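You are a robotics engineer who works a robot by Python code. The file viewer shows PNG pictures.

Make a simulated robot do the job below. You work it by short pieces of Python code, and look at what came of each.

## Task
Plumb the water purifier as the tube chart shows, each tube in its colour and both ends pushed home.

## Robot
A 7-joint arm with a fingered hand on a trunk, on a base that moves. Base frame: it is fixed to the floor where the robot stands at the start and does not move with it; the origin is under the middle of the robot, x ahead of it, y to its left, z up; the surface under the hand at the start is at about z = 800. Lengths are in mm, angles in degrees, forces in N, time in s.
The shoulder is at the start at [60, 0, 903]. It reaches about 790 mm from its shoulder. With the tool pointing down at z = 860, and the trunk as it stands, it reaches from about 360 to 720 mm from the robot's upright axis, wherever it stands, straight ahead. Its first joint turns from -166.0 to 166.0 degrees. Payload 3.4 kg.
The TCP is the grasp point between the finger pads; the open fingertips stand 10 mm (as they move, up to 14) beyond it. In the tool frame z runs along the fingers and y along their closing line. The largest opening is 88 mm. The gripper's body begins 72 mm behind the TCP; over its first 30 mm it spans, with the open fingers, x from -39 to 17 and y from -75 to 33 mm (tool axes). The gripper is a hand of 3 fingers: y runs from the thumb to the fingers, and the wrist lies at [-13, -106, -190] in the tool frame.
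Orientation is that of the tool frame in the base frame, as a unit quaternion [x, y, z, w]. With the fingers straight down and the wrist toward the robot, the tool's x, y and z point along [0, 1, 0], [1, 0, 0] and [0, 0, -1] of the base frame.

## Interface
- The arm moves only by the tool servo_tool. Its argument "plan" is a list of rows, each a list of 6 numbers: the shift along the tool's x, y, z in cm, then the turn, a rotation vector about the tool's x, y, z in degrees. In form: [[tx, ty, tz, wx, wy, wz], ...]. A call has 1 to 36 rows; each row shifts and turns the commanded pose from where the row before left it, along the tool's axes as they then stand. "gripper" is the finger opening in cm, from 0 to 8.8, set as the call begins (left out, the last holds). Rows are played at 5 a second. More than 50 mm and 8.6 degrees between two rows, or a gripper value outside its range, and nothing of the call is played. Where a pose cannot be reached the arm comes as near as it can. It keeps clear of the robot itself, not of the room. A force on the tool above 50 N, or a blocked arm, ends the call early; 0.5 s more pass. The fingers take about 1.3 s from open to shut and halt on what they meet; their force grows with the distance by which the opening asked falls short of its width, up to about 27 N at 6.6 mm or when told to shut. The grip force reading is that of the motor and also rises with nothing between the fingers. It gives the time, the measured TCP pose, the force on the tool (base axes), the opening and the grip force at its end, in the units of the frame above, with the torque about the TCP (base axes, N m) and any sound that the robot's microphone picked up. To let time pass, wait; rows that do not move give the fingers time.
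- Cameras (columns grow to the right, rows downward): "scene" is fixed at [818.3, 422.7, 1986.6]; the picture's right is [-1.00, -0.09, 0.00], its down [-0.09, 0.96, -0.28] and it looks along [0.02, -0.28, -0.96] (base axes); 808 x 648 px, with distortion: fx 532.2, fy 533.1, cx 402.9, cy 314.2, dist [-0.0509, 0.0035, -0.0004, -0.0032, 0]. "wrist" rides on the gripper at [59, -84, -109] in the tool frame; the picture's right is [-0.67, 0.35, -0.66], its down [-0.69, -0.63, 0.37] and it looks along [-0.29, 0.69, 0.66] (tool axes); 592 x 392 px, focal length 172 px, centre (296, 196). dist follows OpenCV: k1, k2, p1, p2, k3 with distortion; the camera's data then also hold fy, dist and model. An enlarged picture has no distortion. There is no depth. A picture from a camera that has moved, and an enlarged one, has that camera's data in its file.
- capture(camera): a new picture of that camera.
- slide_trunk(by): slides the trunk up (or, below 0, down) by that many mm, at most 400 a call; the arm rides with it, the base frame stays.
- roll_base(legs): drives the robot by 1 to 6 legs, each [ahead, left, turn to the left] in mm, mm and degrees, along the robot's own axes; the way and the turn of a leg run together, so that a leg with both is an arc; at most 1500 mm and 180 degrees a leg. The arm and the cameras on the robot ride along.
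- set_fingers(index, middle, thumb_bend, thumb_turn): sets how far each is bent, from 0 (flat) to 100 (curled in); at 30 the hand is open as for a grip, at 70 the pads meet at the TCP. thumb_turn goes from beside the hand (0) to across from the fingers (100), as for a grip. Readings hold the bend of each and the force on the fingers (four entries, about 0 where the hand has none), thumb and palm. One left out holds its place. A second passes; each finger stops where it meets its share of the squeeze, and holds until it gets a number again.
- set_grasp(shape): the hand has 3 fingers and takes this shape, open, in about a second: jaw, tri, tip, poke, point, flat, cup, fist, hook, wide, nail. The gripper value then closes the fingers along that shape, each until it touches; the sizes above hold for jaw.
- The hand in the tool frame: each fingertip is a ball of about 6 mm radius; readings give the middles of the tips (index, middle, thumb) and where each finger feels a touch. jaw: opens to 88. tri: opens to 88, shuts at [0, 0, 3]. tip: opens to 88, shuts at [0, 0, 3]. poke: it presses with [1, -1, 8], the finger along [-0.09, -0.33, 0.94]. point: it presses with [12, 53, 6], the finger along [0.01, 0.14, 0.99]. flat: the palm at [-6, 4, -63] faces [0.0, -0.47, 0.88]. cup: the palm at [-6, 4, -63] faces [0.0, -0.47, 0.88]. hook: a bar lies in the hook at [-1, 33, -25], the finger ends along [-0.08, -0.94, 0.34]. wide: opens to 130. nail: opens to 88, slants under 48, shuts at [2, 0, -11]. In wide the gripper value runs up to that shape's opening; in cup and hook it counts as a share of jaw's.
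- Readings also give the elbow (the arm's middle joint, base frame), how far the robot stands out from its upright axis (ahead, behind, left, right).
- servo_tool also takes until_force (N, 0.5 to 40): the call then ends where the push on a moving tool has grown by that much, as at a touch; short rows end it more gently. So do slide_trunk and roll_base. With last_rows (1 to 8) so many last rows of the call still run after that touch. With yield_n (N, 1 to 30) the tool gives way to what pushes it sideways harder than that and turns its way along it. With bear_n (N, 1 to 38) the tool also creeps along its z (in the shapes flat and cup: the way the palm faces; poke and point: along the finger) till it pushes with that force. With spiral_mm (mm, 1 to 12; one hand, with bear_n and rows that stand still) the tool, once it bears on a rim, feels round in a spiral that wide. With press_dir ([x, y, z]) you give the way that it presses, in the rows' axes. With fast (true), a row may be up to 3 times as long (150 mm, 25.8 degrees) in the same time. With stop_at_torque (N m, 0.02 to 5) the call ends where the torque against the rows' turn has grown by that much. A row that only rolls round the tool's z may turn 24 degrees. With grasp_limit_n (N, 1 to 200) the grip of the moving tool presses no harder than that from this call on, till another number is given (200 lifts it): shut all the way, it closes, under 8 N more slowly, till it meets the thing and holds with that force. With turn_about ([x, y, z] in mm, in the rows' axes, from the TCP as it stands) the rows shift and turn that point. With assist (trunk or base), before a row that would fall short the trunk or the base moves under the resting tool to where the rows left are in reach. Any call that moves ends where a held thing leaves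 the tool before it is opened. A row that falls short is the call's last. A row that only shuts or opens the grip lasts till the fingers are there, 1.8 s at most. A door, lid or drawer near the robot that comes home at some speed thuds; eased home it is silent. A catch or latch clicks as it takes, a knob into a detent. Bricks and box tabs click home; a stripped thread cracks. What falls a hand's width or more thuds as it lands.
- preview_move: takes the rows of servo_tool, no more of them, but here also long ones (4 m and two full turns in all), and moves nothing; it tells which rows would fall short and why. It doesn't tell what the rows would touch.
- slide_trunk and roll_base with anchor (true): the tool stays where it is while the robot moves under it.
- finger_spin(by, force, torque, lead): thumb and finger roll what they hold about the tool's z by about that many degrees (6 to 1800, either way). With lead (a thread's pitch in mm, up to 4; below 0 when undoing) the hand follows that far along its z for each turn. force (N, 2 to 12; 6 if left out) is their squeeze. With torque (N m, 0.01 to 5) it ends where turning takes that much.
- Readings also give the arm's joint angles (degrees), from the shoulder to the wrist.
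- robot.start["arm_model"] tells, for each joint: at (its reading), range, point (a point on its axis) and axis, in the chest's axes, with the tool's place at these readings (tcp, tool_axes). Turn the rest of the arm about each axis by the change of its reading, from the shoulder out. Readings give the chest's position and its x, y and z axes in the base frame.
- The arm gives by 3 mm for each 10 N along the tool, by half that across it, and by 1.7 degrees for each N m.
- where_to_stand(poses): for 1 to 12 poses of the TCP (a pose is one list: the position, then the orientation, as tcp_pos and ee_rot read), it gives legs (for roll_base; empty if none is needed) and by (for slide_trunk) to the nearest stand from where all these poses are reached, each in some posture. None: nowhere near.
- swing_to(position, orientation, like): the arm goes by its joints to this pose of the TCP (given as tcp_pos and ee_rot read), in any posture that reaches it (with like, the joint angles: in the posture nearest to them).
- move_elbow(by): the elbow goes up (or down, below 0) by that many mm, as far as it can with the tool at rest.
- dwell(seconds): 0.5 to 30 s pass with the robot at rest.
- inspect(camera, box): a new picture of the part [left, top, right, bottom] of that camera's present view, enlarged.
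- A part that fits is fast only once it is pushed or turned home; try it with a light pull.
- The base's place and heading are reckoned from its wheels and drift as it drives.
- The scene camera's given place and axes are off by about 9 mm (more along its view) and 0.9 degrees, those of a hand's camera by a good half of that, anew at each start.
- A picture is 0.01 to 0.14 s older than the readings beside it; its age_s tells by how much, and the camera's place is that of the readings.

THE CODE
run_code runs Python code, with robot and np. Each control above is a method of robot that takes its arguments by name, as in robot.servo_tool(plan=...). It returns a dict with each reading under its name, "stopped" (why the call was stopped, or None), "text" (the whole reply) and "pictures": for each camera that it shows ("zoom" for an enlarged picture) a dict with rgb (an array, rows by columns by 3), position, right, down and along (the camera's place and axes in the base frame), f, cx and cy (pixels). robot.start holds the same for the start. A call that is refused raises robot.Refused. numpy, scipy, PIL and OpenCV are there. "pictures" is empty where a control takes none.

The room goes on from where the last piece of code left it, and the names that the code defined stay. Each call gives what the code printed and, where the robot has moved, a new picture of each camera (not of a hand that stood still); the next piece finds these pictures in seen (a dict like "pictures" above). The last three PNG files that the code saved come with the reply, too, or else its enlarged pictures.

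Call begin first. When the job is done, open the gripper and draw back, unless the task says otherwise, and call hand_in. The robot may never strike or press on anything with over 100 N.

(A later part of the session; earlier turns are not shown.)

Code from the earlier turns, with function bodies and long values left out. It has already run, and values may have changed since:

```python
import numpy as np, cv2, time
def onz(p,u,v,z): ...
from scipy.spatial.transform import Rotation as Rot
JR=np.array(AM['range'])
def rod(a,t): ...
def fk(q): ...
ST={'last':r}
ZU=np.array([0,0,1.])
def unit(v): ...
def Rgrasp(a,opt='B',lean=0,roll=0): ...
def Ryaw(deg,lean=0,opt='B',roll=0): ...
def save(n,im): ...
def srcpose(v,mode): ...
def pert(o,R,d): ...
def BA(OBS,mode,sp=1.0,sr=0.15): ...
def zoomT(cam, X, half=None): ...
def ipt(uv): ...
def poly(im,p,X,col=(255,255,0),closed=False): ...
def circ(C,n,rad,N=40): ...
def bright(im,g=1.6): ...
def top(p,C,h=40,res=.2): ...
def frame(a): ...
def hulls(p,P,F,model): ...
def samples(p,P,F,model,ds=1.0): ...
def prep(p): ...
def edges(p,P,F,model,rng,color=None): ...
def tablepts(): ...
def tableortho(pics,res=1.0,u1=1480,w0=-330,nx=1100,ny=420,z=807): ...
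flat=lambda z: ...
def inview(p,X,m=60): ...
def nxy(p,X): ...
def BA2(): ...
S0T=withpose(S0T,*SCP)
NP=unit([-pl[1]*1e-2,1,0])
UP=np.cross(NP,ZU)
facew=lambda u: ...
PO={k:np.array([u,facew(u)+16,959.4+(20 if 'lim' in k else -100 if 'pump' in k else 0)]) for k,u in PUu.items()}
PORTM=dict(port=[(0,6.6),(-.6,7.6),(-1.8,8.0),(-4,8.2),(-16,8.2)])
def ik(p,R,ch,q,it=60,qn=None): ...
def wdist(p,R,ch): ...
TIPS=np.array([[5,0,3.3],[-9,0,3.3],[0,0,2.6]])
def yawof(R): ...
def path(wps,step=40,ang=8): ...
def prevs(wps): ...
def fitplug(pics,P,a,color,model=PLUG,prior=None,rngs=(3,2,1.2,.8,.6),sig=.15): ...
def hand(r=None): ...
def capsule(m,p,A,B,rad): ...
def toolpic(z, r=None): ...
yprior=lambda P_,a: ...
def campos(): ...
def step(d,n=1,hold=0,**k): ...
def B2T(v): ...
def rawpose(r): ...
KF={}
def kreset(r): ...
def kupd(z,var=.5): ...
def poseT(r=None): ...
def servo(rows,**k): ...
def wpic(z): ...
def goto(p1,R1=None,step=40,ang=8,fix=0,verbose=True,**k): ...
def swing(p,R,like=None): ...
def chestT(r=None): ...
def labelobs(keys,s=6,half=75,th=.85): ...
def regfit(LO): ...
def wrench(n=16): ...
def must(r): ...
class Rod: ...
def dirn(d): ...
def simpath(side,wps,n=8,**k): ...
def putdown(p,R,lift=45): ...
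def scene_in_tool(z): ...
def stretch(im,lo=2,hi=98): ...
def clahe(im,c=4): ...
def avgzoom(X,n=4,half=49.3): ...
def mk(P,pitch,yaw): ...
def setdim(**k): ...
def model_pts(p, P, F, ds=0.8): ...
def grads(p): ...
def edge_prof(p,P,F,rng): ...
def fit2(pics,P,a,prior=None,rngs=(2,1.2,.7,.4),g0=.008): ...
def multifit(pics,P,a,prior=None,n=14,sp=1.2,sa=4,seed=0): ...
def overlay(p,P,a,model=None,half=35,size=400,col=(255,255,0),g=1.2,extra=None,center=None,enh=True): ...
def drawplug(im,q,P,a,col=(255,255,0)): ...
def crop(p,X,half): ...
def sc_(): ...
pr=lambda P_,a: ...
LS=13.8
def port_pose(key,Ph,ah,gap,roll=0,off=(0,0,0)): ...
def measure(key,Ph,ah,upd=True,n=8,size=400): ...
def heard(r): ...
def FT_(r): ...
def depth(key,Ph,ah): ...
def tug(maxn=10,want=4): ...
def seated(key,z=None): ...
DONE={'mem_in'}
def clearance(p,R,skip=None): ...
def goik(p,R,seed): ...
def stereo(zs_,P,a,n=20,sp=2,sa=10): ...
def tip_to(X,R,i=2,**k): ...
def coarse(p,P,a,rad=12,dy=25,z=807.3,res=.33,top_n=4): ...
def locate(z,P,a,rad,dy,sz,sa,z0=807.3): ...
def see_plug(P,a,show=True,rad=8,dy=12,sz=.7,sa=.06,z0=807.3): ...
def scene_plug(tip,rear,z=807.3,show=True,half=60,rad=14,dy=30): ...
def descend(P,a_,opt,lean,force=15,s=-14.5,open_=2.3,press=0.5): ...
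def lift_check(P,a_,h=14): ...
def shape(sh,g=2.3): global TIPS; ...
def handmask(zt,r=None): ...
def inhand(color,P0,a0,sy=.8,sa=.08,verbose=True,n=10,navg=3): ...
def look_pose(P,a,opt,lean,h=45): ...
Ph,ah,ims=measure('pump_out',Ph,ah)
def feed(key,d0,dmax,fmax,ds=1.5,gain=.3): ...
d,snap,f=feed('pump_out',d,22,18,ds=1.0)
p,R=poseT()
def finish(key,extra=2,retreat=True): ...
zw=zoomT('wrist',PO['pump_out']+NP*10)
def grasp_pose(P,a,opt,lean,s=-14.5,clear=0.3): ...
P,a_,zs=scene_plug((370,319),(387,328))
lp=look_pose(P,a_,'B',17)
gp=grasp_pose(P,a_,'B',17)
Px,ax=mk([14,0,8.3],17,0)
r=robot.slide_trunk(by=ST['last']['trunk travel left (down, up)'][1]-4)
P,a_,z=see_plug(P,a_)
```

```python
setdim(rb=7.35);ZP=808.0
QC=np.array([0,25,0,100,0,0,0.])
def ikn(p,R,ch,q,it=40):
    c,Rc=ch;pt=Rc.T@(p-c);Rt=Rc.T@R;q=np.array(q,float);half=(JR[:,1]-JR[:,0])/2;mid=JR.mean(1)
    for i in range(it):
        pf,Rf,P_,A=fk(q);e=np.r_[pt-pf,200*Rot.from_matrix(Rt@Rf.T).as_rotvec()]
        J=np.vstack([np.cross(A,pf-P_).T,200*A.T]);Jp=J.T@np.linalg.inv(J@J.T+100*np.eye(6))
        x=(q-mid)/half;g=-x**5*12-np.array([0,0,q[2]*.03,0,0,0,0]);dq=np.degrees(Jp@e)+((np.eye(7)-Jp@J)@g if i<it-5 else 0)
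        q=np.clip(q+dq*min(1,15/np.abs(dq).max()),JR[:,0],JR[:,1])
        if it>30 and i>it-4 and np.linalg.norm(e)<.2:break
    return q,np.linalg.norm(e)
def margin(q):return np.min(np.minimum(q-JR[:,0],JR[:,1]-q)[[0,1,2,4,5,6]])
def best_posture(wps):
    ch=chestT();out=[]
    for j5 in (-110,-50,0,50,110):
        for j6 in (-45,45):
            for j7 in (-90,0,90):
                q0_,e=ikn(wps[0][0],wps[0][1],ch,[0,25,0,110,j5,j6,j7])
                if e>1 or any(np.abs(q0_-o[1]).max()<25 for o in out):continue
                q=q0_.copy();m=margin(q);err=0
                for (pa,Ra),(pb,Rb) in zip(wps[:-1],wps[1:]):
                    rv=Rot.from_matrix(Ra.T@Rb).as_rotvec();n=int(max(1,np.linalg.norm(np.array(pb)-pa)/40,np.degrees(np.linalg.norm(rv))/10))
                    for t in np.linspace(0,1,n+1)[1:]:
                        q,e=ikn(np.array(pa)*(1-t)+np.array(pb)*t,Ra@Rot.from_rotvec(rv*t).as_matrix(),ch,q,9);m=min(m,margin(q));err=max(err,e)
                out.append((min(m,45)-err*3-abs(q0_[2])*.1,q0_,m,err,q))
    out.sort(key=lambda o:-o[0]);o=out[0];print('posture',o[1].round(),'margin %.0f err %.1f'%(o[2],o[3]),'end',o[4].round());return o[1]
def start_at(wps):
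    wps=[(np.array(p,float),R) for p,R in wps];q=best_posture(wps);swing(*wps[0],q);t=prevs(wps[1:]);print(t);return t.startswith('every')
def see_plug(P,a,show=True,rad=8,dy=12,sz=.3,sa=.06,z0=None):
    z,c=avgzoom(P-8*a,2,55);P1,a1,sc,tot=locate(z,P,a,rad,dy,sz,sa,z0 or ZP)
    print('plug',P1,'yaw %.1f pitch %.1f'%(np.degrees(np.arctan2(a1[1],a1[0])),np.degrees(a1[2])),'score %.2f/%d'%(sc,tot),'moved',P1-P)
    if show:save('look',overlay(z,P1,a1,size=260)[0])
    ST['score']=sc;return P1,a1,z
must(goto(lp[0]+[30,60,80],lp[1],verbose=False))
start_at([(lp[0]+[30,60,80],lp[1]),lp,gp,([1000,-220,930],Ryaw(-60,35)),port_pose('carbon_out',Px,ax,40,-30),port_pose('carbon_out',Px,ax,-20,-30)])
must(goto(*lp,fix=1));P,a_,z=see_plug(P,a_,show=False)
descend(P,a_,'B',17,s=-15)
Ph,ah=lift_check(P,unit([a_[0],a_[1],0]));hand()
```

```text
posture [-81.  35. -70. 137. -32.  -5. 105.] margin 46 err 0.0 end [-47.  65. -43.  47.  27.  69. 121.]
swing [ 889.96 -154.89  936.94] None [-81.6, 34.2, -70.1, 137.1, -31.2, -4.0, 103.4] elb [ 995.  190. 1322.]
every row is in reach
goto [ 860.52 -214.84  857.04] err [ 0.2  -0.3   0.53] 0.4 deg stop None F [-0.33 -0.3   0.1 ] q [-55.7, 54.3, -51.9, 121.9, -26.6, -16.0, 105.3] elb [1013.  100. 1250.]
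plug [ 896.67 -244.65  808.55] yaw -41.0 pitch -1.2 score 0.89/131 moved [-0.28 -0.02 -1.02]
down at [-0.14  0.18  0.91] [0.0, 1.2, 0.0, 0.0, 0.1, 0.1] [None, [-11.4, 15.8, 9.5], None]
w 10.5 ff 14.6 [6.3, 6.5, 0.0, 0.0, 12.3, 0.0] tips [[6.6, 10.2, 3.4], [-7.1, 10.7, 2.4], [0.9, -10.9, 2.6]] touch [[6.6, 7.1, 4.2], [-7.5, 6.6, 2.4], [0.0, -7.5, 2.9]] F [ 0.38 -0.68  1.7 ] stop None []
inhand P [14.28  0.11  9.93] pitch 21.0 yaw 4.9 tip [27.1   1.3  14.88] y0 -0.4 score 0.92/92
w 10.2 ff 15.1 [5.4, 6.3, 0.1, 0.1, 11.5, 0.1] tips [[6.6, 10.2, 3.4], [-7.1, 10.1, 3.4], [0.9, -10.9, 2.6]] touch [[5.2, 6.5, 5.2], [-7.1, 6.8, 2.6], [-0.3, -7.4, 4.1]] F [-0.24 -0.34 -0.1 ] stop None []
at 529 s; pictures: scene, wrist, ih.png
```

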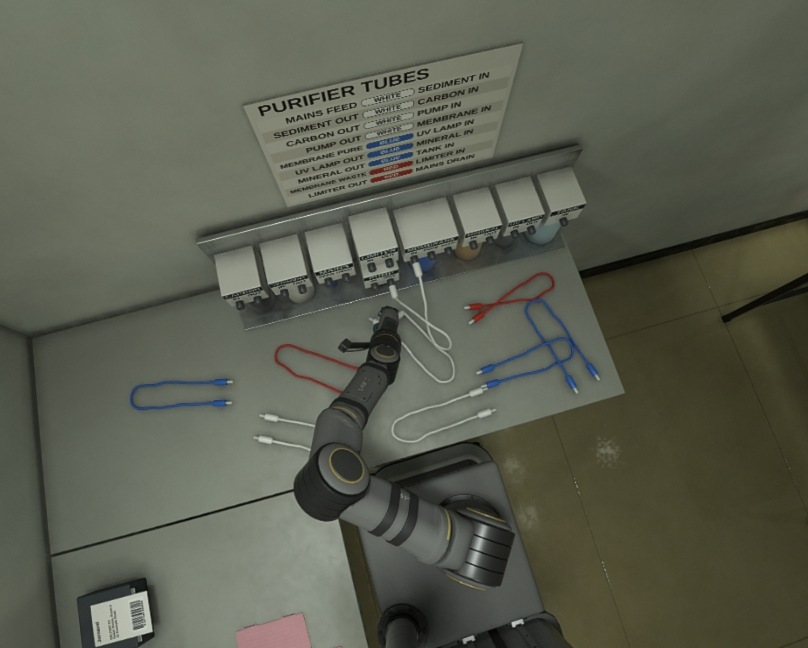

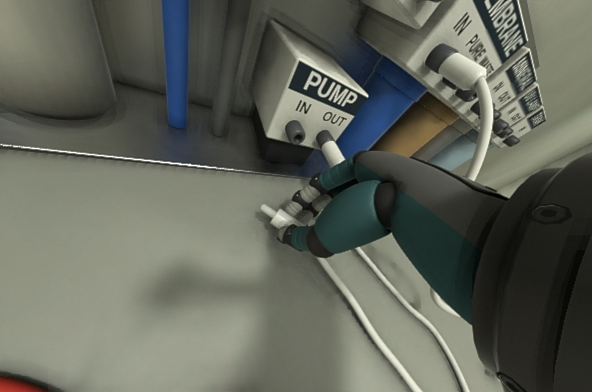

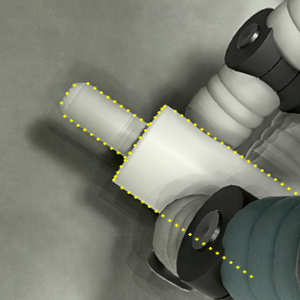

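```python
for w_ in (([930,-225,865],Ryaw(-45,30)),([1020,-205,930],Ryaw(-55,40)),([1120,-200,965],Ryaw(-70,35,roll=15))):
    must(goto(*w_,step=10,ang=3,verbose=False));Ph,ah,zt=inhand(None,Ph,ah,n=5,navg=1)
hand();save('ih',overlay(zt,Ph,ah,half=24,size=260)[0])
print(Ryaw(-90,20,roll=15)@[-13,-106,-190],port_pose('carbon_out',Ph,ah,0,-30)[1]@[-13,-106,-190])
```

```text
inhand P [14.19  0.28 10.29] pitch 19.9 yaw 3.9 tip [27.13  1.23 14.99] y0 -0.1 score 0.86/94
inhand P [13.68 -0.39 10.61] pitch 19.6 yaw 1.2 tip [26.67 -0.1  15.24] y0 -0.3 score 0.88/95
inhand P [13.33 -0.09 11.39] pitch 20.5 yaw 1.8 tip [26.25  0.35 16.23] y0 -0.3 score 0.80/95
w 10.1 ff 15.1 [5.2, 7.1, 0.0, 0.0, 11.9, 0.1] tips [[5.8, 9.3, 3.7], [-6.9, 11.1, 3.2], [-0.3, -10.8, 1.6]] touch [[5.8, 6.4, 4.6], [-7.1, 7.0, 3.1], [-1.1, -7.0, 3.2]] F [-0.73  0.07 -0.2 ] stop None []
[ 57.33  77.2  195.6 ] [  4.19  82.13 201.85]
at 538 s; pictures: scene, wrist, ih.png
```

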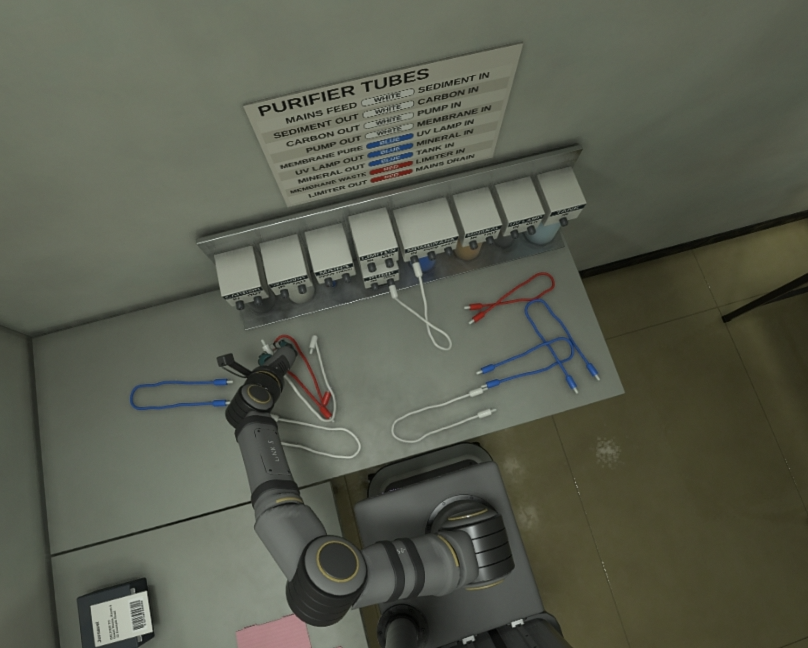

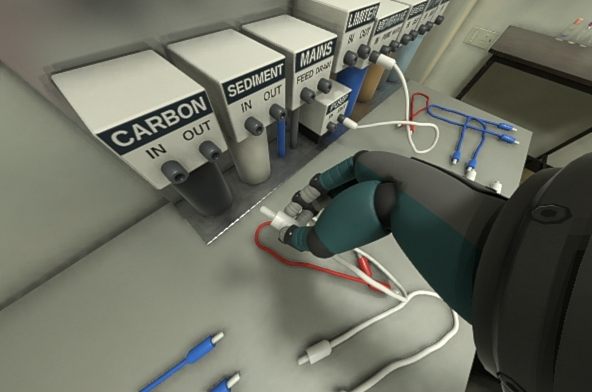

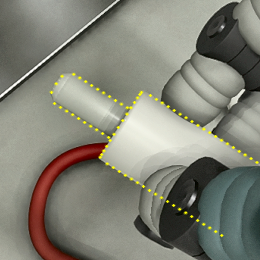

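```python
wps=[([1215,-185,950],Ryaw(-70,38,roll=28)),([1195,-235,960],Ryaw(-80,34,roll=30)),port_pose('carbon_out',Ph,ah,30,-28)]
t=prevs(wps+[port_pose('carbon_out',Ph,ah,-20,-28)]);print(t,[clearance(*w_)[0] for w_ in wps])
if t.startswith('every'):
    for w_ in wps:must(goto(*w_,step=10,ang=3,verbose=False))
    must(goto(*wps[-1]))
    Ph,ah,ims=measure('carbon_out',Ph,ah,size=300);save('a',np.hstack(ims))
```

```text
every row is in reach [(113.1, 'carbon_in', 2), (62.6, 'carbon_in', 0), (51.6, 'carbon_out', 0)]
goto [1116.97 -247.66  964.08] err [ 0.17 -1.   -0.32] 0.3 deg stop None F [-0.7  0.7 -0.1] q [-62.9, 53.5, -47.5, 73.3, 22.0, 55.8, 122.9] elb [1033.  121. 1248.]
inhand P [13.63 -0.87 10.55] pitch 20.3 yaw 2.8 tip [26.55 -0.2  15.34] y0 -0.7 score 0.90/94
port fit [ 1.67  0.1  -0.22] (54, 62) | tip-port u -1.6 gap 28.9 z 1.1 axis off u -1.0 z 0.1 deg
at 547 s; pictures: scene, wrist, a.png
```

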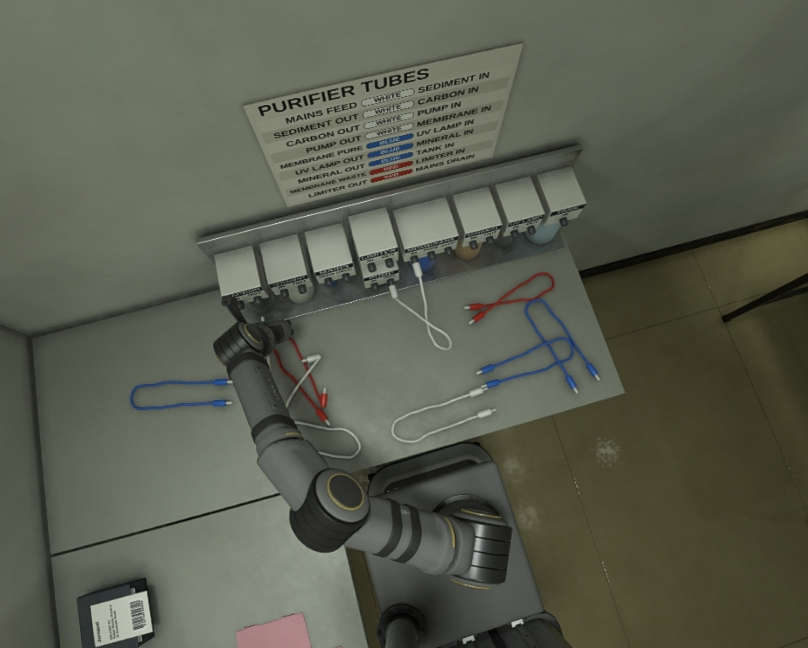

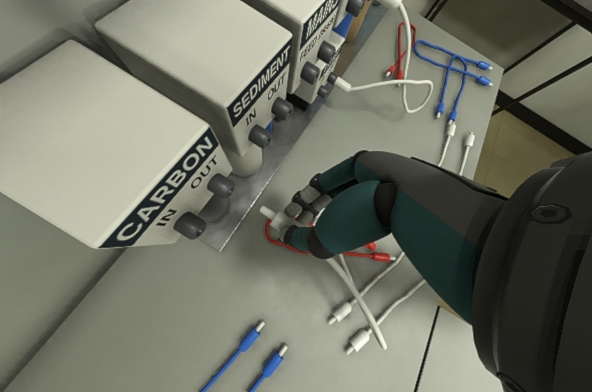

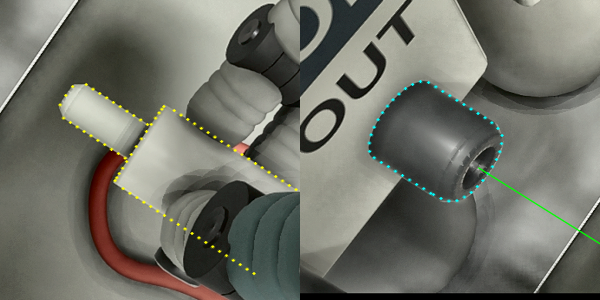

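```python
def feed(key,d0,dmax,fmax,ds=1.5,gain=.35,f=None):
    d=d0;snap=False;log=[];f=np.zeros(3) if f is None else f;lat=np.zeros(2)
    while d<dmax:
        fl=f[[0,2]];n=np.linalg.norm(fl);c=fl*max(0,n-.6)/max(n,1e-6)*gain;c*=min(1,1/max(np.linalg.norm(c),1e-6));lat+=c
        a=ds if n<2.5 else ds*.25
        r=step(-NP*a+UP*c[0]+ZU*c[1],1,3,until_force=10);d+=a;f=FT_(r);snap|=any('snap' in h or 'click' in h for h in heard(r))
        log.append('%.1f:%.0f(%.0f,%.0f)%s'%(d,f[1],f[0],f[2],heard(r) or ''))
        if r['stopped'] and 'as was asked' not in r['stopped']:log.append(r['stopped']);break
        if snap or f[1]>fmax or (d<3.2 and f[1]>3.5) or len(log)>22:break
    print(' '.join(log),'lat',lat);return d,snap,f
def insert(key,Ph,ah,roll=0,fin=True):
    must(goto(*port_pose(key,Ph,ah,4.5,roll),step=5,ang=3,fix=1,verbose=False))
    Ph,ah,ims=measure(key,Ph,ah,size=300);ST['Ph']=(Ph,ah);ok=False
    if ST['score']>.62:
        must(goto(*port_pose(key,Ph,ah,2,roll),step=2,ang=2,verbose=False))
        d,snap,f=feed(key,-2,6.5,7,ds=1.7)
        if d>5 and f[1]<7.5:
            servo([[0]*6]*2,gripper=0,grasp_limit_n=20)
            d,snap,f=feed(key,d,22,18,ds=1.3,f=FT_(ST['last']))
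        ST['d']=d
        if snap:
            p,R=poseT();z=avgzoom(PO[key]+NP*8,1)[0];ims.append(overlay(z,PO[key],NP,PORTM,half=27,size=300,center=PO[key]+NP*7,col=(0,255,255))[0])
            if fin:ok=finish(key)
        else:
            hand();p,R=poseT();z=avgzoom(PO[key]+NP*8,2)[0];ims.append(overlay(z,p+R@Ph,R@ah,half=27,size=300,center=PO[key]+NP*7)[0])
    save('a',np.hstack(ims));return ok
if insert('carbon_out',Ph,ah,-28):
    must(goto([1230,-60,1020],Ryaw(-30,20,roll=20),verbose=False))
    zs=zoomT('scene',[1060,-200,850],68);save('b',bright(cv2.resize(zs['rgb'],(606,486)),1.3))
```

```text
inhand P [13.53 -0.79 10.65] pitch 20.6 yaw 3.2 tip [26.43 -0.03 15.49] y0 -0.7 score 0.89/94
port fit [ 1.87 -1.56 -0.03] (47, 51) | tip-port u 1.4 gap 3.8 z -0.9 axis off u 0.1 z -0.6 deg
-0.3:0(-0,-0) 1.4:0(0,-0) 3.1:1(0,1) 4.8:2(0,1) 6.5:4(-0,0) lat [0.   0.02]
7.8:5(-1,0) 9.1:4(1,1) 10.4:5(-0,1) 11.7:6(-1,1) 13.0:8(-1,0) 14.3:9(-1,1) 15.6:10(0,2) 16.9:12(0,2) 18.2:7(-2,5) 18.5:3(-2,5) 18.9:2(-1,5) 19.2:3(-1,4) 19.5:2(-1,2) 20.8:3(-1,2) 22.1:3(-1,2) lat [-2.05  6.79]
w 7.3 ff 5.0 [0.0, 2.3, 0.0, 0.0, 3.0, 0.1] tips [[7.4, 6.1, 1.7], [-8.7, 7.3, 3.0], [0.6, -7.1, 1.8]] touch [None, [-8.6, 5.8, 8.0], [-4.0, -6.4, 7.5]] F [-0.5   2.87  1.5 ] stop None []
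at 572 s; pictures: scene, wrist, a.png
```

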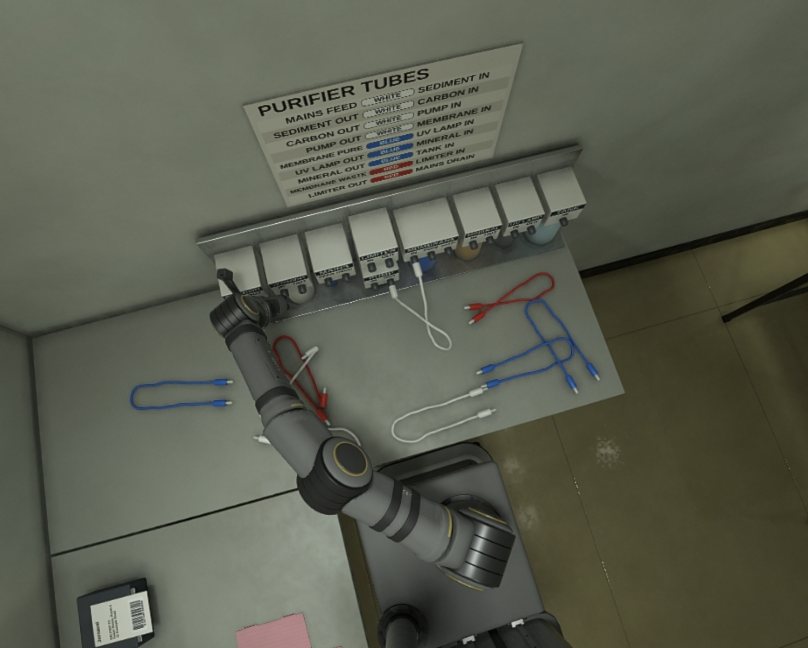

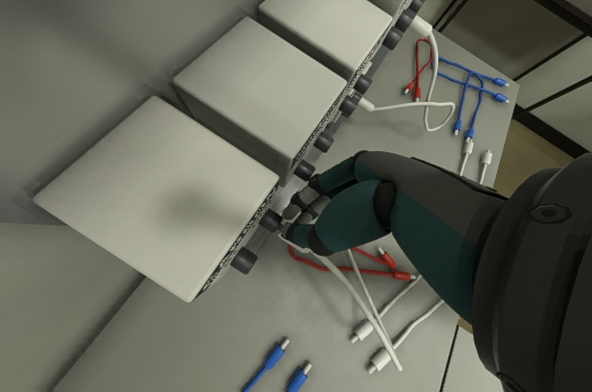

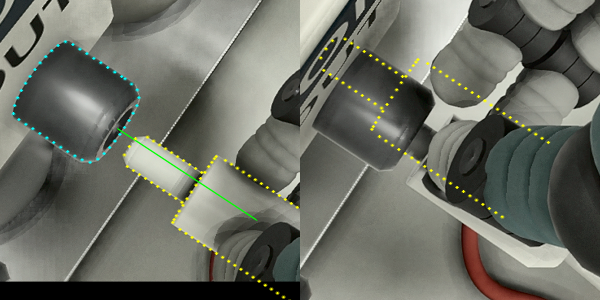

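```python
POFF={k:np.zeros(3) for k in PO}
def port_pose(key,Ph,ah,gap,roll=0,off=(0,0,0)):
    y=unit(np.array([0,1.,0])-ah*ah[1]);Ft=np.column_stack([ah,y,np.cross(ah,y)])
    s=1 if ah[0]>0 else -1
    Fw=np.column_stack([-NP,-UP*s,np.cross(-NP,-UP*s)])
    R=rod(NP,np.radians(roll))@Fw@Ft.T
    return PO[key]+POFF[key]+np.array(off)+NP*gap-R@(Ph+ah*LS),R
def fitport(key,z,Ph=None,ah=None):
    z=dict(z);zt2=handmask(toolpic(dict(z)));m=zt2['mask']
    if Ph is not None:capsule(m,zt2,Ph,Ph+ah*12,4.2);capsule(m,zt2,Ph-ah*5,Ph-ah*30,8.5)
    z['mask']=m;X=PO[key]+POFF[key];d=unit(X-z['position'])
    Pp,_,q=fitplug([z],X,NP,'dark',model=PORTM,prior=lambda P_,a:np.r_[(a-NP)*500,(P_-PO[key])@d/.05,(P_-X)/3],rngs=(2.5,1.5,1,.6))
    if q[0]>.6*q[1] and q[0]>15:POFF[key]=Pp-PO[key];KF['C']=np.eye(3)*.01
    return Pp,q
def measure(key,Ph,ah,n=8,size=300):
    p,R=poseT();tip=p+R@(Ph+LS*ah);gap=(tip-PO[key])@NP
    Ph,ah,zt=inhand(None,Ph,ah,n=n)
    z=avgzoom(PO[key]+NP*(-6 if gap>14 else 2),2)[0];p,R=poseT();Pp,q=fitport(key,z,Ph,ah)
    err=p+R@(Ph+LS*ah)-Pp;ang=R@ah
    print('port',Pp-PO[key],q,'| tip-port u %.1f gap %.1f z %.1f'%(err@UP,err@NP,err[2]),'axis off u %.1f z %.1f deg'%(np.degrees(ang@UP),np.degrees(ang[2])))
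    im=overlay(z,Pp,NP,PORTM,half=27,size=size,col=(0,255,255),center=Pp+NP*(7 if gap<14 else -6),extra=lambda im,q:(poly(im,q,[Pp,Pp+NP*30],(0,255,0)),drawplug(im,q,p+R@Ph,R@ah)))[0]
    return Ph,ah,[im] if gap<14 else [overlay(zt,Ph,ah,half=24,size=size)[0],im]
r=step(NP*2,1,1,gripper=2.3);r=servo([[0]*6]*2)
Pd,ad=mk([15.5,0,6.5],18,0)
must(goto(*port_pose('carbon_out',Pd,ad,-8.5,-30),step=2,ang=2,until_force=4));print(ST['last']['finger forces'])
z=avgzoom(PO['carbon_out']+NP*10,2)[0];Pp,q=fitport('carbon_out',z,Pd,ad);p,R=poseT()
zt=handmask(toolpic(dict(z)));Ph,ah,sc,tot,_=multifit([zt],Pd,ad,lambda P_,a:[(P_[1])/1.5,a[1]/.06],n=20);print(Pp-PO['carbon_out'],q,Ph,np.degrees(np.arcsin(ah[1:])),sc)
save('a',overlay(z,Pp,NP,PORTM,half=30,size=450,col=(0,255,255),center=Pp+NP*10,extra=lambda im,q:(poly(im,q,[Pp,Pp+NP*30],(0,255,0)),drawplug(im,q,p+R@Ph,R@ah)))[0])
```

```text
goto [1118.87 -285.33  959.91] err [ 0.02 -0.41 -0.69] 0.5 deg stop None F [ 1.01  0.68 -0.8 ] q [-51.1, 61.1, -43.1, 55.3, 25.0, 64.4, 121.7] elb [1016.   83. 1215.]
[0.0, 0.0, 0.0, 0.0, 0.0, 0.0]
[ 0.99  0.16 -0.08] (48, 50) [16.45 -2.23  5.76] [ 1.87 19.85] 0.5985423566808227
at 576 s; pictures: scene, wrist, a.png
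```

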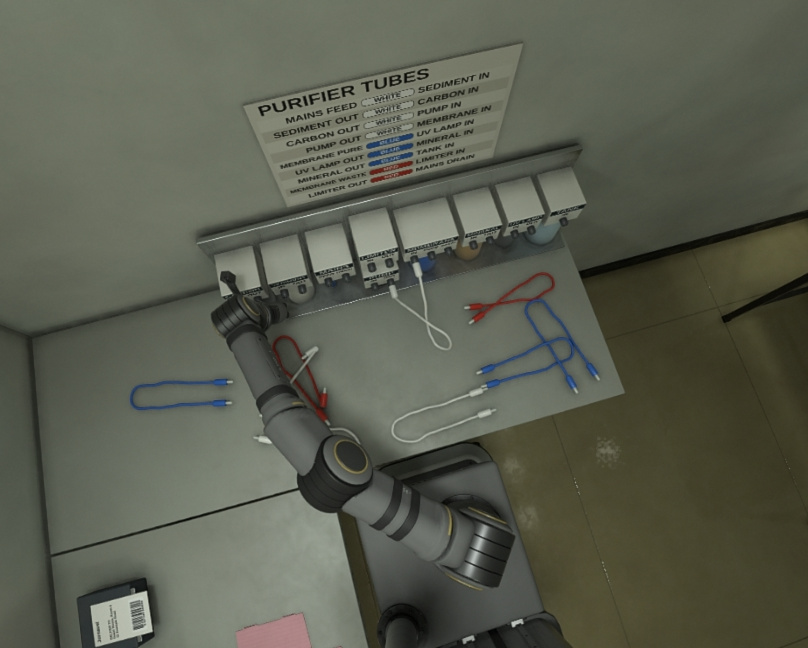

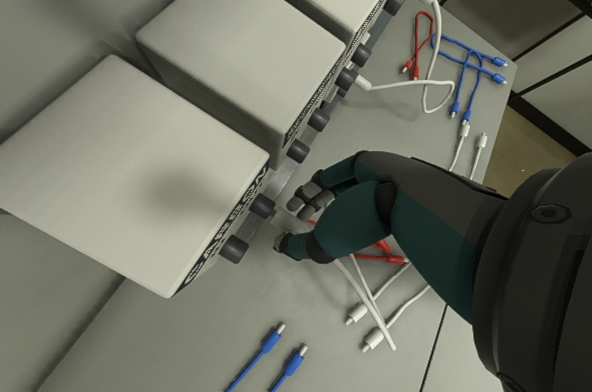

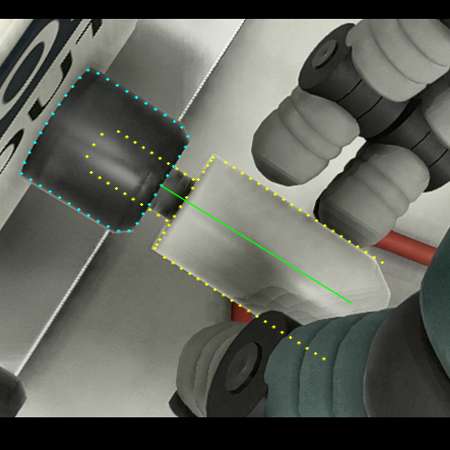

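```python
p,R=poseT();step(R@[0.5,-1.5,0],1,1)
r=servo([[0]*6]*5,gripper=0,grasp_limit_n=20);hand()
d,snap,f=feed('carbon_out',8,19,18,ds=1.2,f=FT_(r));hand()
z=avgzoom(PO['carbon_out']+NP*8,1)[0];save('a',overlay(z,PO['carbon_out'],NP,PORTM,half=27,size=300,center=PO['carbon_out']+NP*7,col=(0,255,255))[0])
if snap and finish('carbon_out'):
    must(goto([1230,-60,1020],Ryaw(-30,20,roll=20),verbose=False))
    zs=zoomT('scene',[1060,-200,850],68);save('b',bright(cv2.resize(zs['rgb'],(606,486)),1.3))
```

```text
w 5.7 ff 20.0 [10.2, 6.8, 0.0, 0.0, 18.1, 0.0] tips [[7.8, 9.5, 4.0], [-8.3, 9.0, 2.4], [0.2, -9.2, 1.3]] touch [[8.1, 7.8, 2.4], [-6.6, 6.4, 0.4], [-0.4, -5.4, -0.1]] F [ 2.03 -0.57  0.1 ] stop None []
9.2:1(2,-0) 10.4:4(2,-0) 11.6:6(0,-0) 12.8:8(0,0) 14.0:8(1,0) 15.2:9(2,-0) 16.4:10(2,-0) 17.6:12(2,-1) 17.9:10(4,-0) 18.2:10(2,-1) 19.4:13(2,-2) lat [ 4.19 -0.88]
w 4.8 ff 19.9 [14.0, 2.6, 0.0, 0.0, 13.6, 0.0] tips [[4.3, 9.4, 3.1], [-7.7, 3.9, 2.0], [-1.6, -5.2, 0.8]] touch [[4.5, 9.2, -1.2], [-7.3, 6.8, -3.7], [-1.4, -3.2, -3.6]] F [ 1.93 12.23 -3.3 ] stop None []
at 589 s; pictures: scene, wrist, a.png
```

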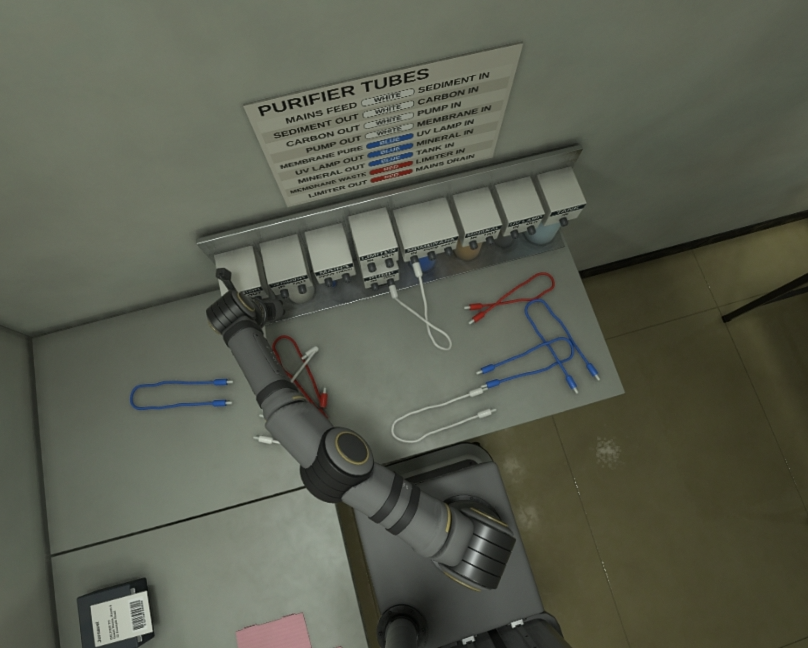

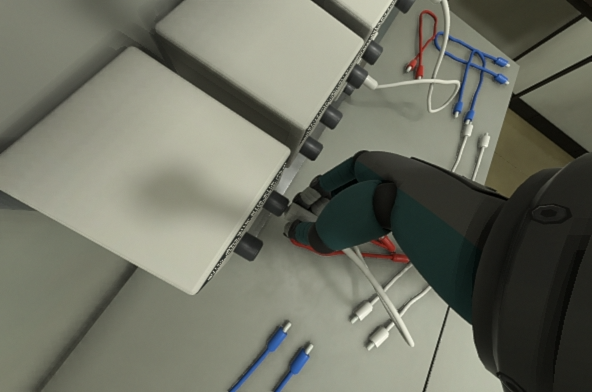

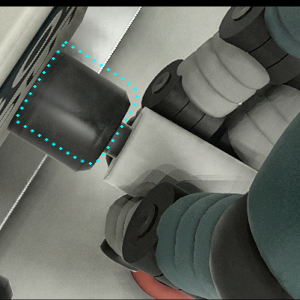

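```python
def stroke(mm=10,fmax=19,n=4):
    r=step(-NP*mm,n,0,until_force=fmax);h=heard(r);f0=FT_(r);r=servo([[0]*6]*2);h+=heard(r);print('stroke',f0,FT_(r),h,bool(r['stopped']));return any('snap' in x for x in h)
def regrip(key,gap,roll,lean=18,back=17.,zax=2.2,force=200):
    r=step(NP*1.5,1,1,gripper=2.3);r=servo([[0]*6]*2)
    Pd,ad=mk([back*np.cos(np.radians(lean)),-.3,zax+back*np.sin(np.radians(lean))],lean,0)
    must(goto(*port_pose(key,Pd,ad,gap-LS,roll),step=2,ang=2,until_force=4,verbose=False))
    z=avgzoom(PO[key]+NP*10,1)[0];Pp,q=fitport(key,z,Pd,ad)
    must(goto(*port_pose(key,Pd,ad,gap-LS,roll),step=2,ang=2,until_force=4,verbose=False))
    r=servo([[0]*6]*2,gripper=0,grasp_limit_n=force);hand()
    return overlay(z,Pp,NP,PORTM,half=27,size=300,col=(0,255,255),center=Pp+NP*10)[0]
step(NP*4,2,0)
im=regrip('carbon_out',3,-30)
snap=stroke(11)
z=avgzoom(PO['carbon_out']+NP*8,1)[0];save('a',np.hstack([im,overlay(z,PO['carbon_out'],NP,PORTM,half=27,size=300,center=PO['carbon_out']+NP*7,col=(0,255,255))[0]]));hand()
```

```text
w 6.8 ff 26.7 [18.8, 9.3, 0.0, 0.0, 25.7, 0.0] tips [[12.8, 9.6, 3.2], [-10.4, 8.3, 2.9], [1.3, -11.4, 2.3]] touch [[13.1, 6.5, 2.7], [-7.9, 4.9, 1.2], [0.7, -7.8, 2.7]] F [-1.16  3.66 -1.1 ] stop None []
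stroke [-2.31  9.37  0.1 ] [-2.29 12.07  0.11] ['heard: snap'] False
w 7.0 ff 26.8 [16.0, 11.8, 0.0, 0.0, 24.9, 0.0] tips [[6.5, 10.2, 3.4], [-6.2, 9.0, 3.8], [-2.7, -10.4, 2.4]] touch [[6.2, 7.1, 1.8], [-7.0, 5.7, 3.0], [-1.5, -6.4, 1.1]] F [-1.99 11.8  -0.6 ] stop None []
at 599 s; pictures: scene, wrist, a.png
```

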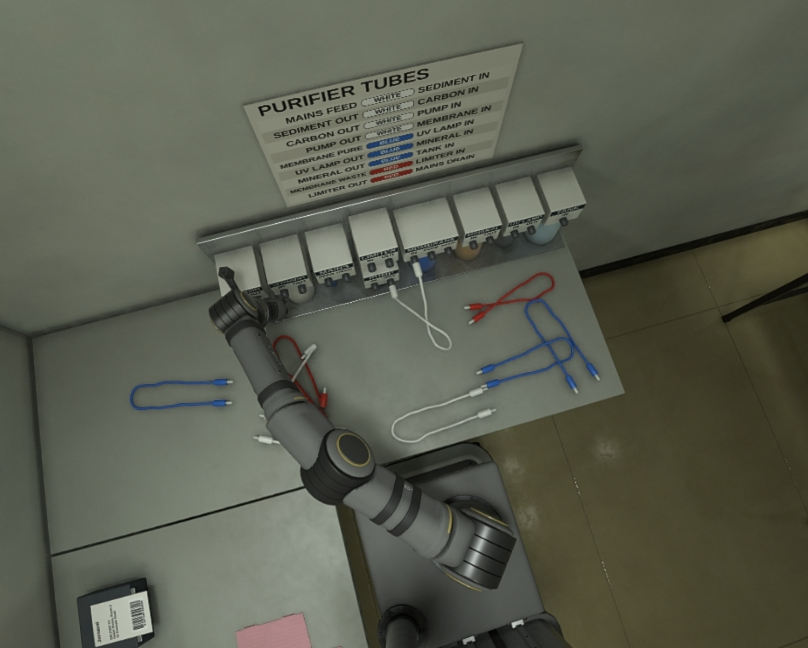

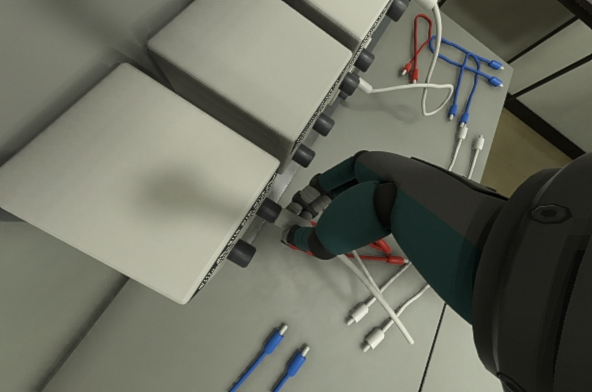

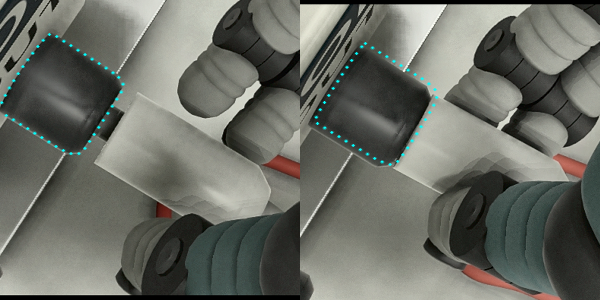

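```python
if finish('carbon_out',extra=1):
    must(goto([1230,-60,1020],Ryaw(-30,20,roll=20),verbose=False))
    must(goto([1230,60,1020],Ryaw(30,10,roll=0),verbose=False))
    zs=zoomT('scene',[1060,-200,850],68);save('b',bright(cv2.resize(zs['rgb'],(606,486)),1.3))
```

```text
press/pull [14.7, '|', 5.5, 1.8, 0.8, -1.1, -6.1, '|', 0.7] FAST []
at 616 s; pictures: scene, wrist, b.png
```

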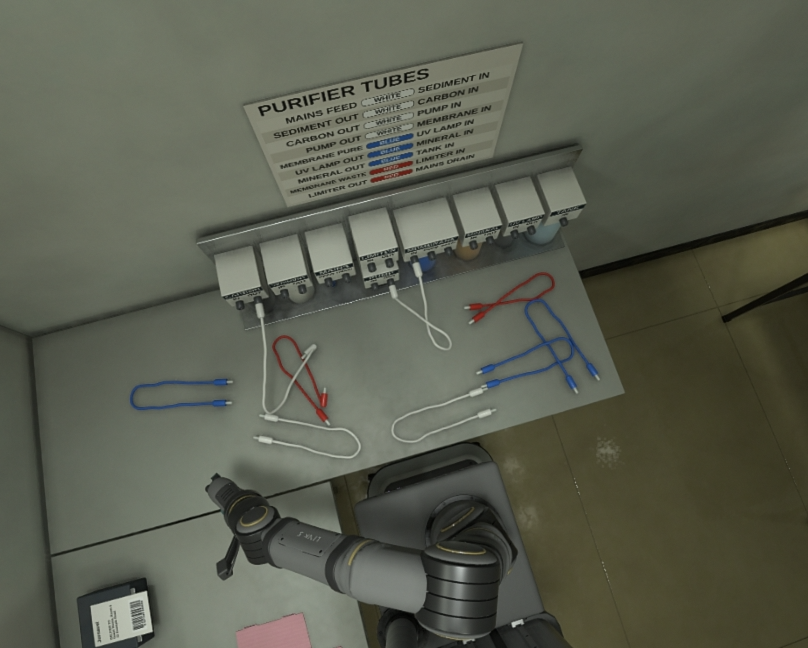

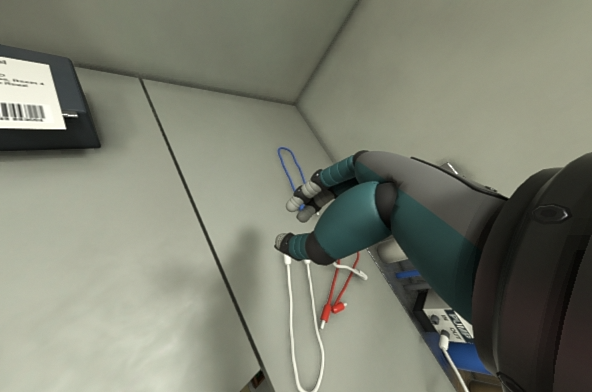

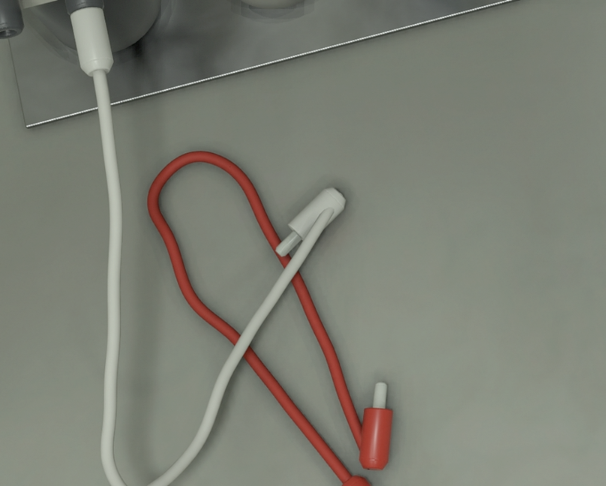

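```python
def scene_plug(tip,rear,z=808,show=True,half=60,rad=14,dy=30,pic=None):
    pic=pic or S0T;T_=onz(pic,*tip,z);Q=onz(pic,*rear,z);a=unit(T_-Q);P=(T_+Q)/2+a*8.5
    zs=zoomT('scene',P-8*a);P1,a1,sc,tot=locate(zs,P,a,rad,dy,.3,.03,z)
    print('scene plug',P1,'yaw %.0f score %.2f'%(np.degrees(np.arctan2(a1[1],a1[0])),sc))
    if show:save('sp',overlay(zs,P1,a1,half=half,size=260)[0])
    return P1,a1,zs
shape('tip')
P,a_,zs=scene_plug((277/.75,254/.75),(340/.75,194/.75),pic=zs,rad=6,dy=12)
lp=look_pose(P,a_,'B',32,40);gp=grasp_pose(P,a_,'B',32);print(clearance(*lp),clearance(*gp))
Px,ax=mk([12.7,-.5,12],32,0)
must(goto([1080,-60,1000],Ryaw(20,15),verbose=False))
if start_at([(lp[0]+[20,40,80],lp[1]),lp,gp,([1010,-200,950],Ryaw(10,32)),([930,-200,950],Ryaw(-90,32)),port_pose('pump_in',Px,ax,40),port_pose('pump_in',Px,ax,-20)]):
    must(goto(*lp,fix=1));P,a_,z=see_plug(P,a_,sz=1,sa=.15)
```

```text
scene plug [1067.24 -215.55  807.93] yaw 31 score 0.63
[(33.9, 'drain', 14), (37.5, 'feed', 10), (38.4, 'feed', 9)] [(4.1, 'table', 1), (8.6, 'table', 6), (11.5, 'table', 0)]
posture [ 31.  49.  47. 102.  29.  21. -48.] margin 41 err 0.0 end [  3.  58.  27.  89.  90. -63.  -3.]
swing [1042.59 -200.98  929.54] None [31.0, 49.0, 46.7, 102.3, 28.8, 20.6, -47.5] elb [ 759.   50. 1267.]
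every row is in reach
goto [1022.97 -242.64  850.41] err [ 0.22 -0.68  0.45] 0.1 deg stop None F [-0.32  0.55  0.4 ] q [26.3, 66.3, 40.8, 86.0, 24.3, 23.1, -52.6] elb [ 754.   12. 1194.]
plug [1067.64 -214.54  810.43] yaw 30.7 pitch 1.8 score 0.68/139 moved [0.4 1.  2.5]
at 628 s; pictures: scene, wrist, sp.png, look.png
```

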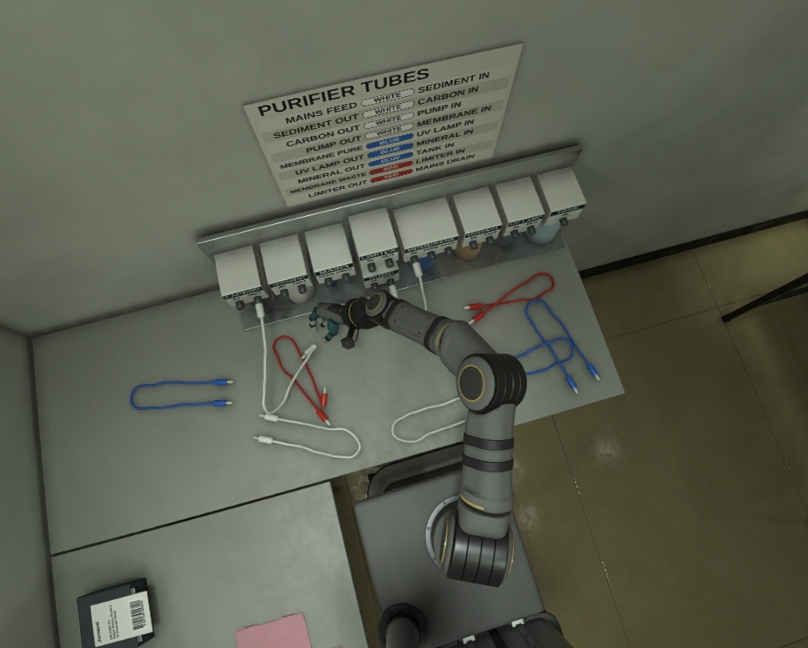

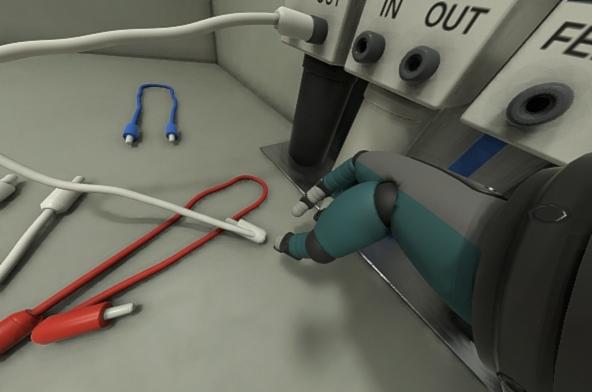

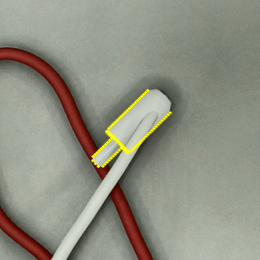

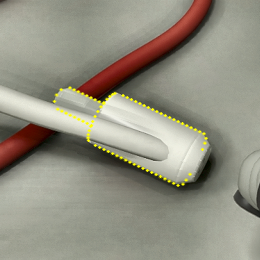

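```python
P=np.array([1067.4,-215.1,809]);a_=dirn(30.8)
descend(P,a_,'B',32,force=14,s=-17)
Ph,ah=lift_check(P,a_);hand()
p,R=poseT();must(goto(p+[0,15,60],R,step=8,verbose=False));Ph,ah,zt=inhand(None,Ph,ah,n=6,navg=1);im=overlay(zt,Ph,ah,half=28,size=300)[0]
must(goto([1055,-185,980],R,step=10,verbose=False));Ph,ah,zt=inhand(None,Ph,ah,n=6,navg=1);hand()
save('a',np.hstack([im,overlay(zt,Ph,ah,half=28,size=300)[0]]))
```

```text
down at [-0.15 -0.24  0.38] [0.0, 0.0, 0.0, 0.0, 0.3, 0.0] [None, None, [-5.2, -20.3, 9.6]]
w 7.1 ff 14.2 [14.7, 0.1, 0.0, 0.0, 14.1, 0.0] tips [[0.6, 8.7, 3.4], [-8.3, -2.7, -43.7], [0.6, -13.0, 1.4]] touch [[0.7, 6.0, 3.0], None, [0.2, -8.7, 3.6]] F [ 0.25 -0.74 -0.2 ] stop None []
inhand P [15.9  -3.19 12.6 ] pitch 32.4 yaw -1.6 tip [27.55 -3.58 19.99] y0 -2.2 score 0.63/101
w 6.9 ff 13.2 [14.7, 0.0, 0.0, 0.1, 14.0, 0.0] tips [[0.6, 8.7, 3.4], [-7.9, -1.6, -48.4], [0.6, -13.0, 1.4]] touch [[1.2, 5.6, 3.1], None, [0.0, -9.3, 3.3]] F [ 0.83  0.21 -0.8 ] stop None []
inhand P [15.66 -2.84 13.19] pitch 32.1 yaw -1.8 tip [27.34 -3.28 20.53] y0 -2.2 score 0.64/101
inhand P [15.36 -3.34 12.99] pitch 35.8 yaw -0.8 tip [26.55 -3.55 21.06] y0 -2.2 score 0.57/105
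w 6.9 ff 14.1 [14.6, 0.1, 0.1, 0.1, 14.4, 0.0] tips [[0.5, 8.7, 3.4], [-7.9, -1.6, -48.4], [0.6, -13.0, 1.4]] touch [[1.2, 5.8, 3.4], None, [0.8, -8.7, 3.1]] F [-1.03 -1.    0.3 ] stop None []
at 639 s; pictures: scene, wrist, ih.png, a.png
```

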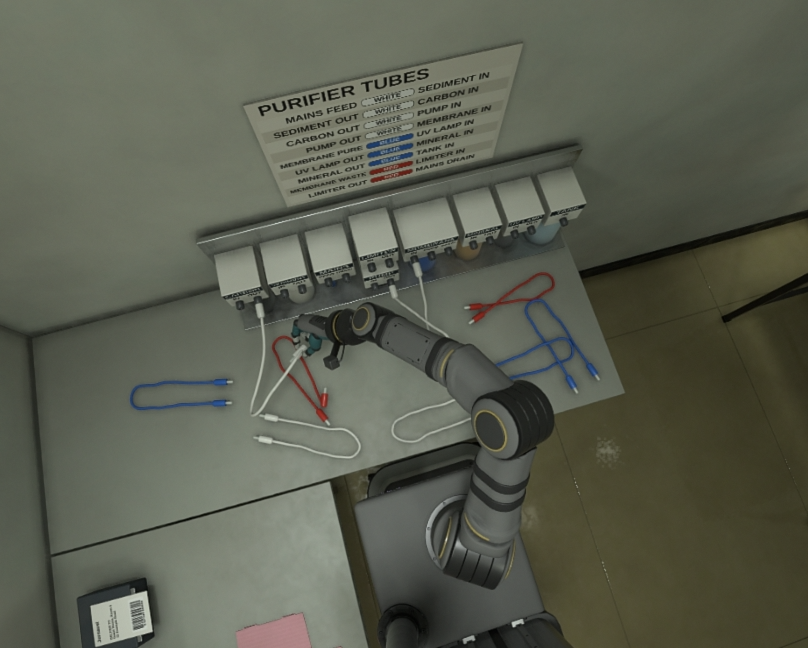

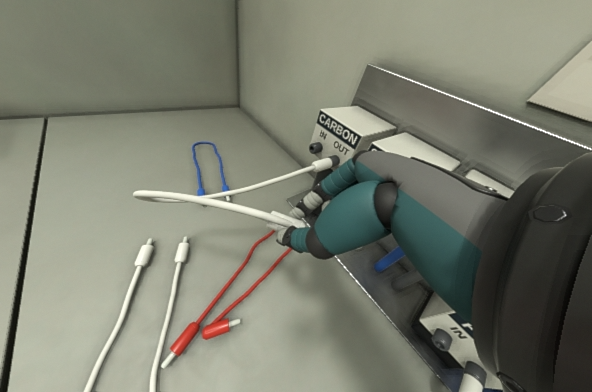

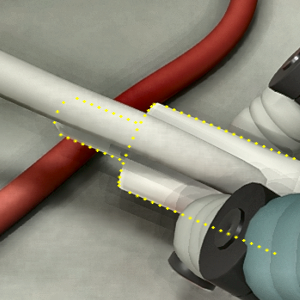

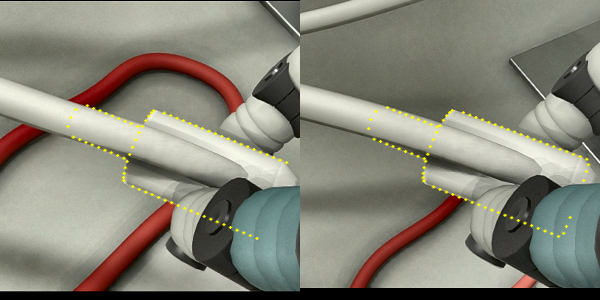

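```python
p,R=poseT();ims=[]
for dy in (12,24):
    must(goto(p,rod(ZU,np.radians(dy))@R,ang=3,verbose=False));servo([[0]*6]*3)
    z=zoomT('wrist',p+R@[9,0,5],60);ims.append(clahe(z['rgb'][:,:500],2))
hand();save('a',np.hstack(ims))
```

```text
w 6.9 ff 14.4 [13.9, 0.0, 0.1, 0.0, 14.5, 0.0] tips [[0.5, 8.7, 3.4], [-7.9, -1.6, -48.4], [0.6, -13.0, 1.4]] touch [[1.3, 5.0, 2.7], None, [-0.4, -9.1, 2.8]] F [-0.51  0.63  0.7 ] stop None []
at 643 s; pictures: scene, wrist, a.png
```

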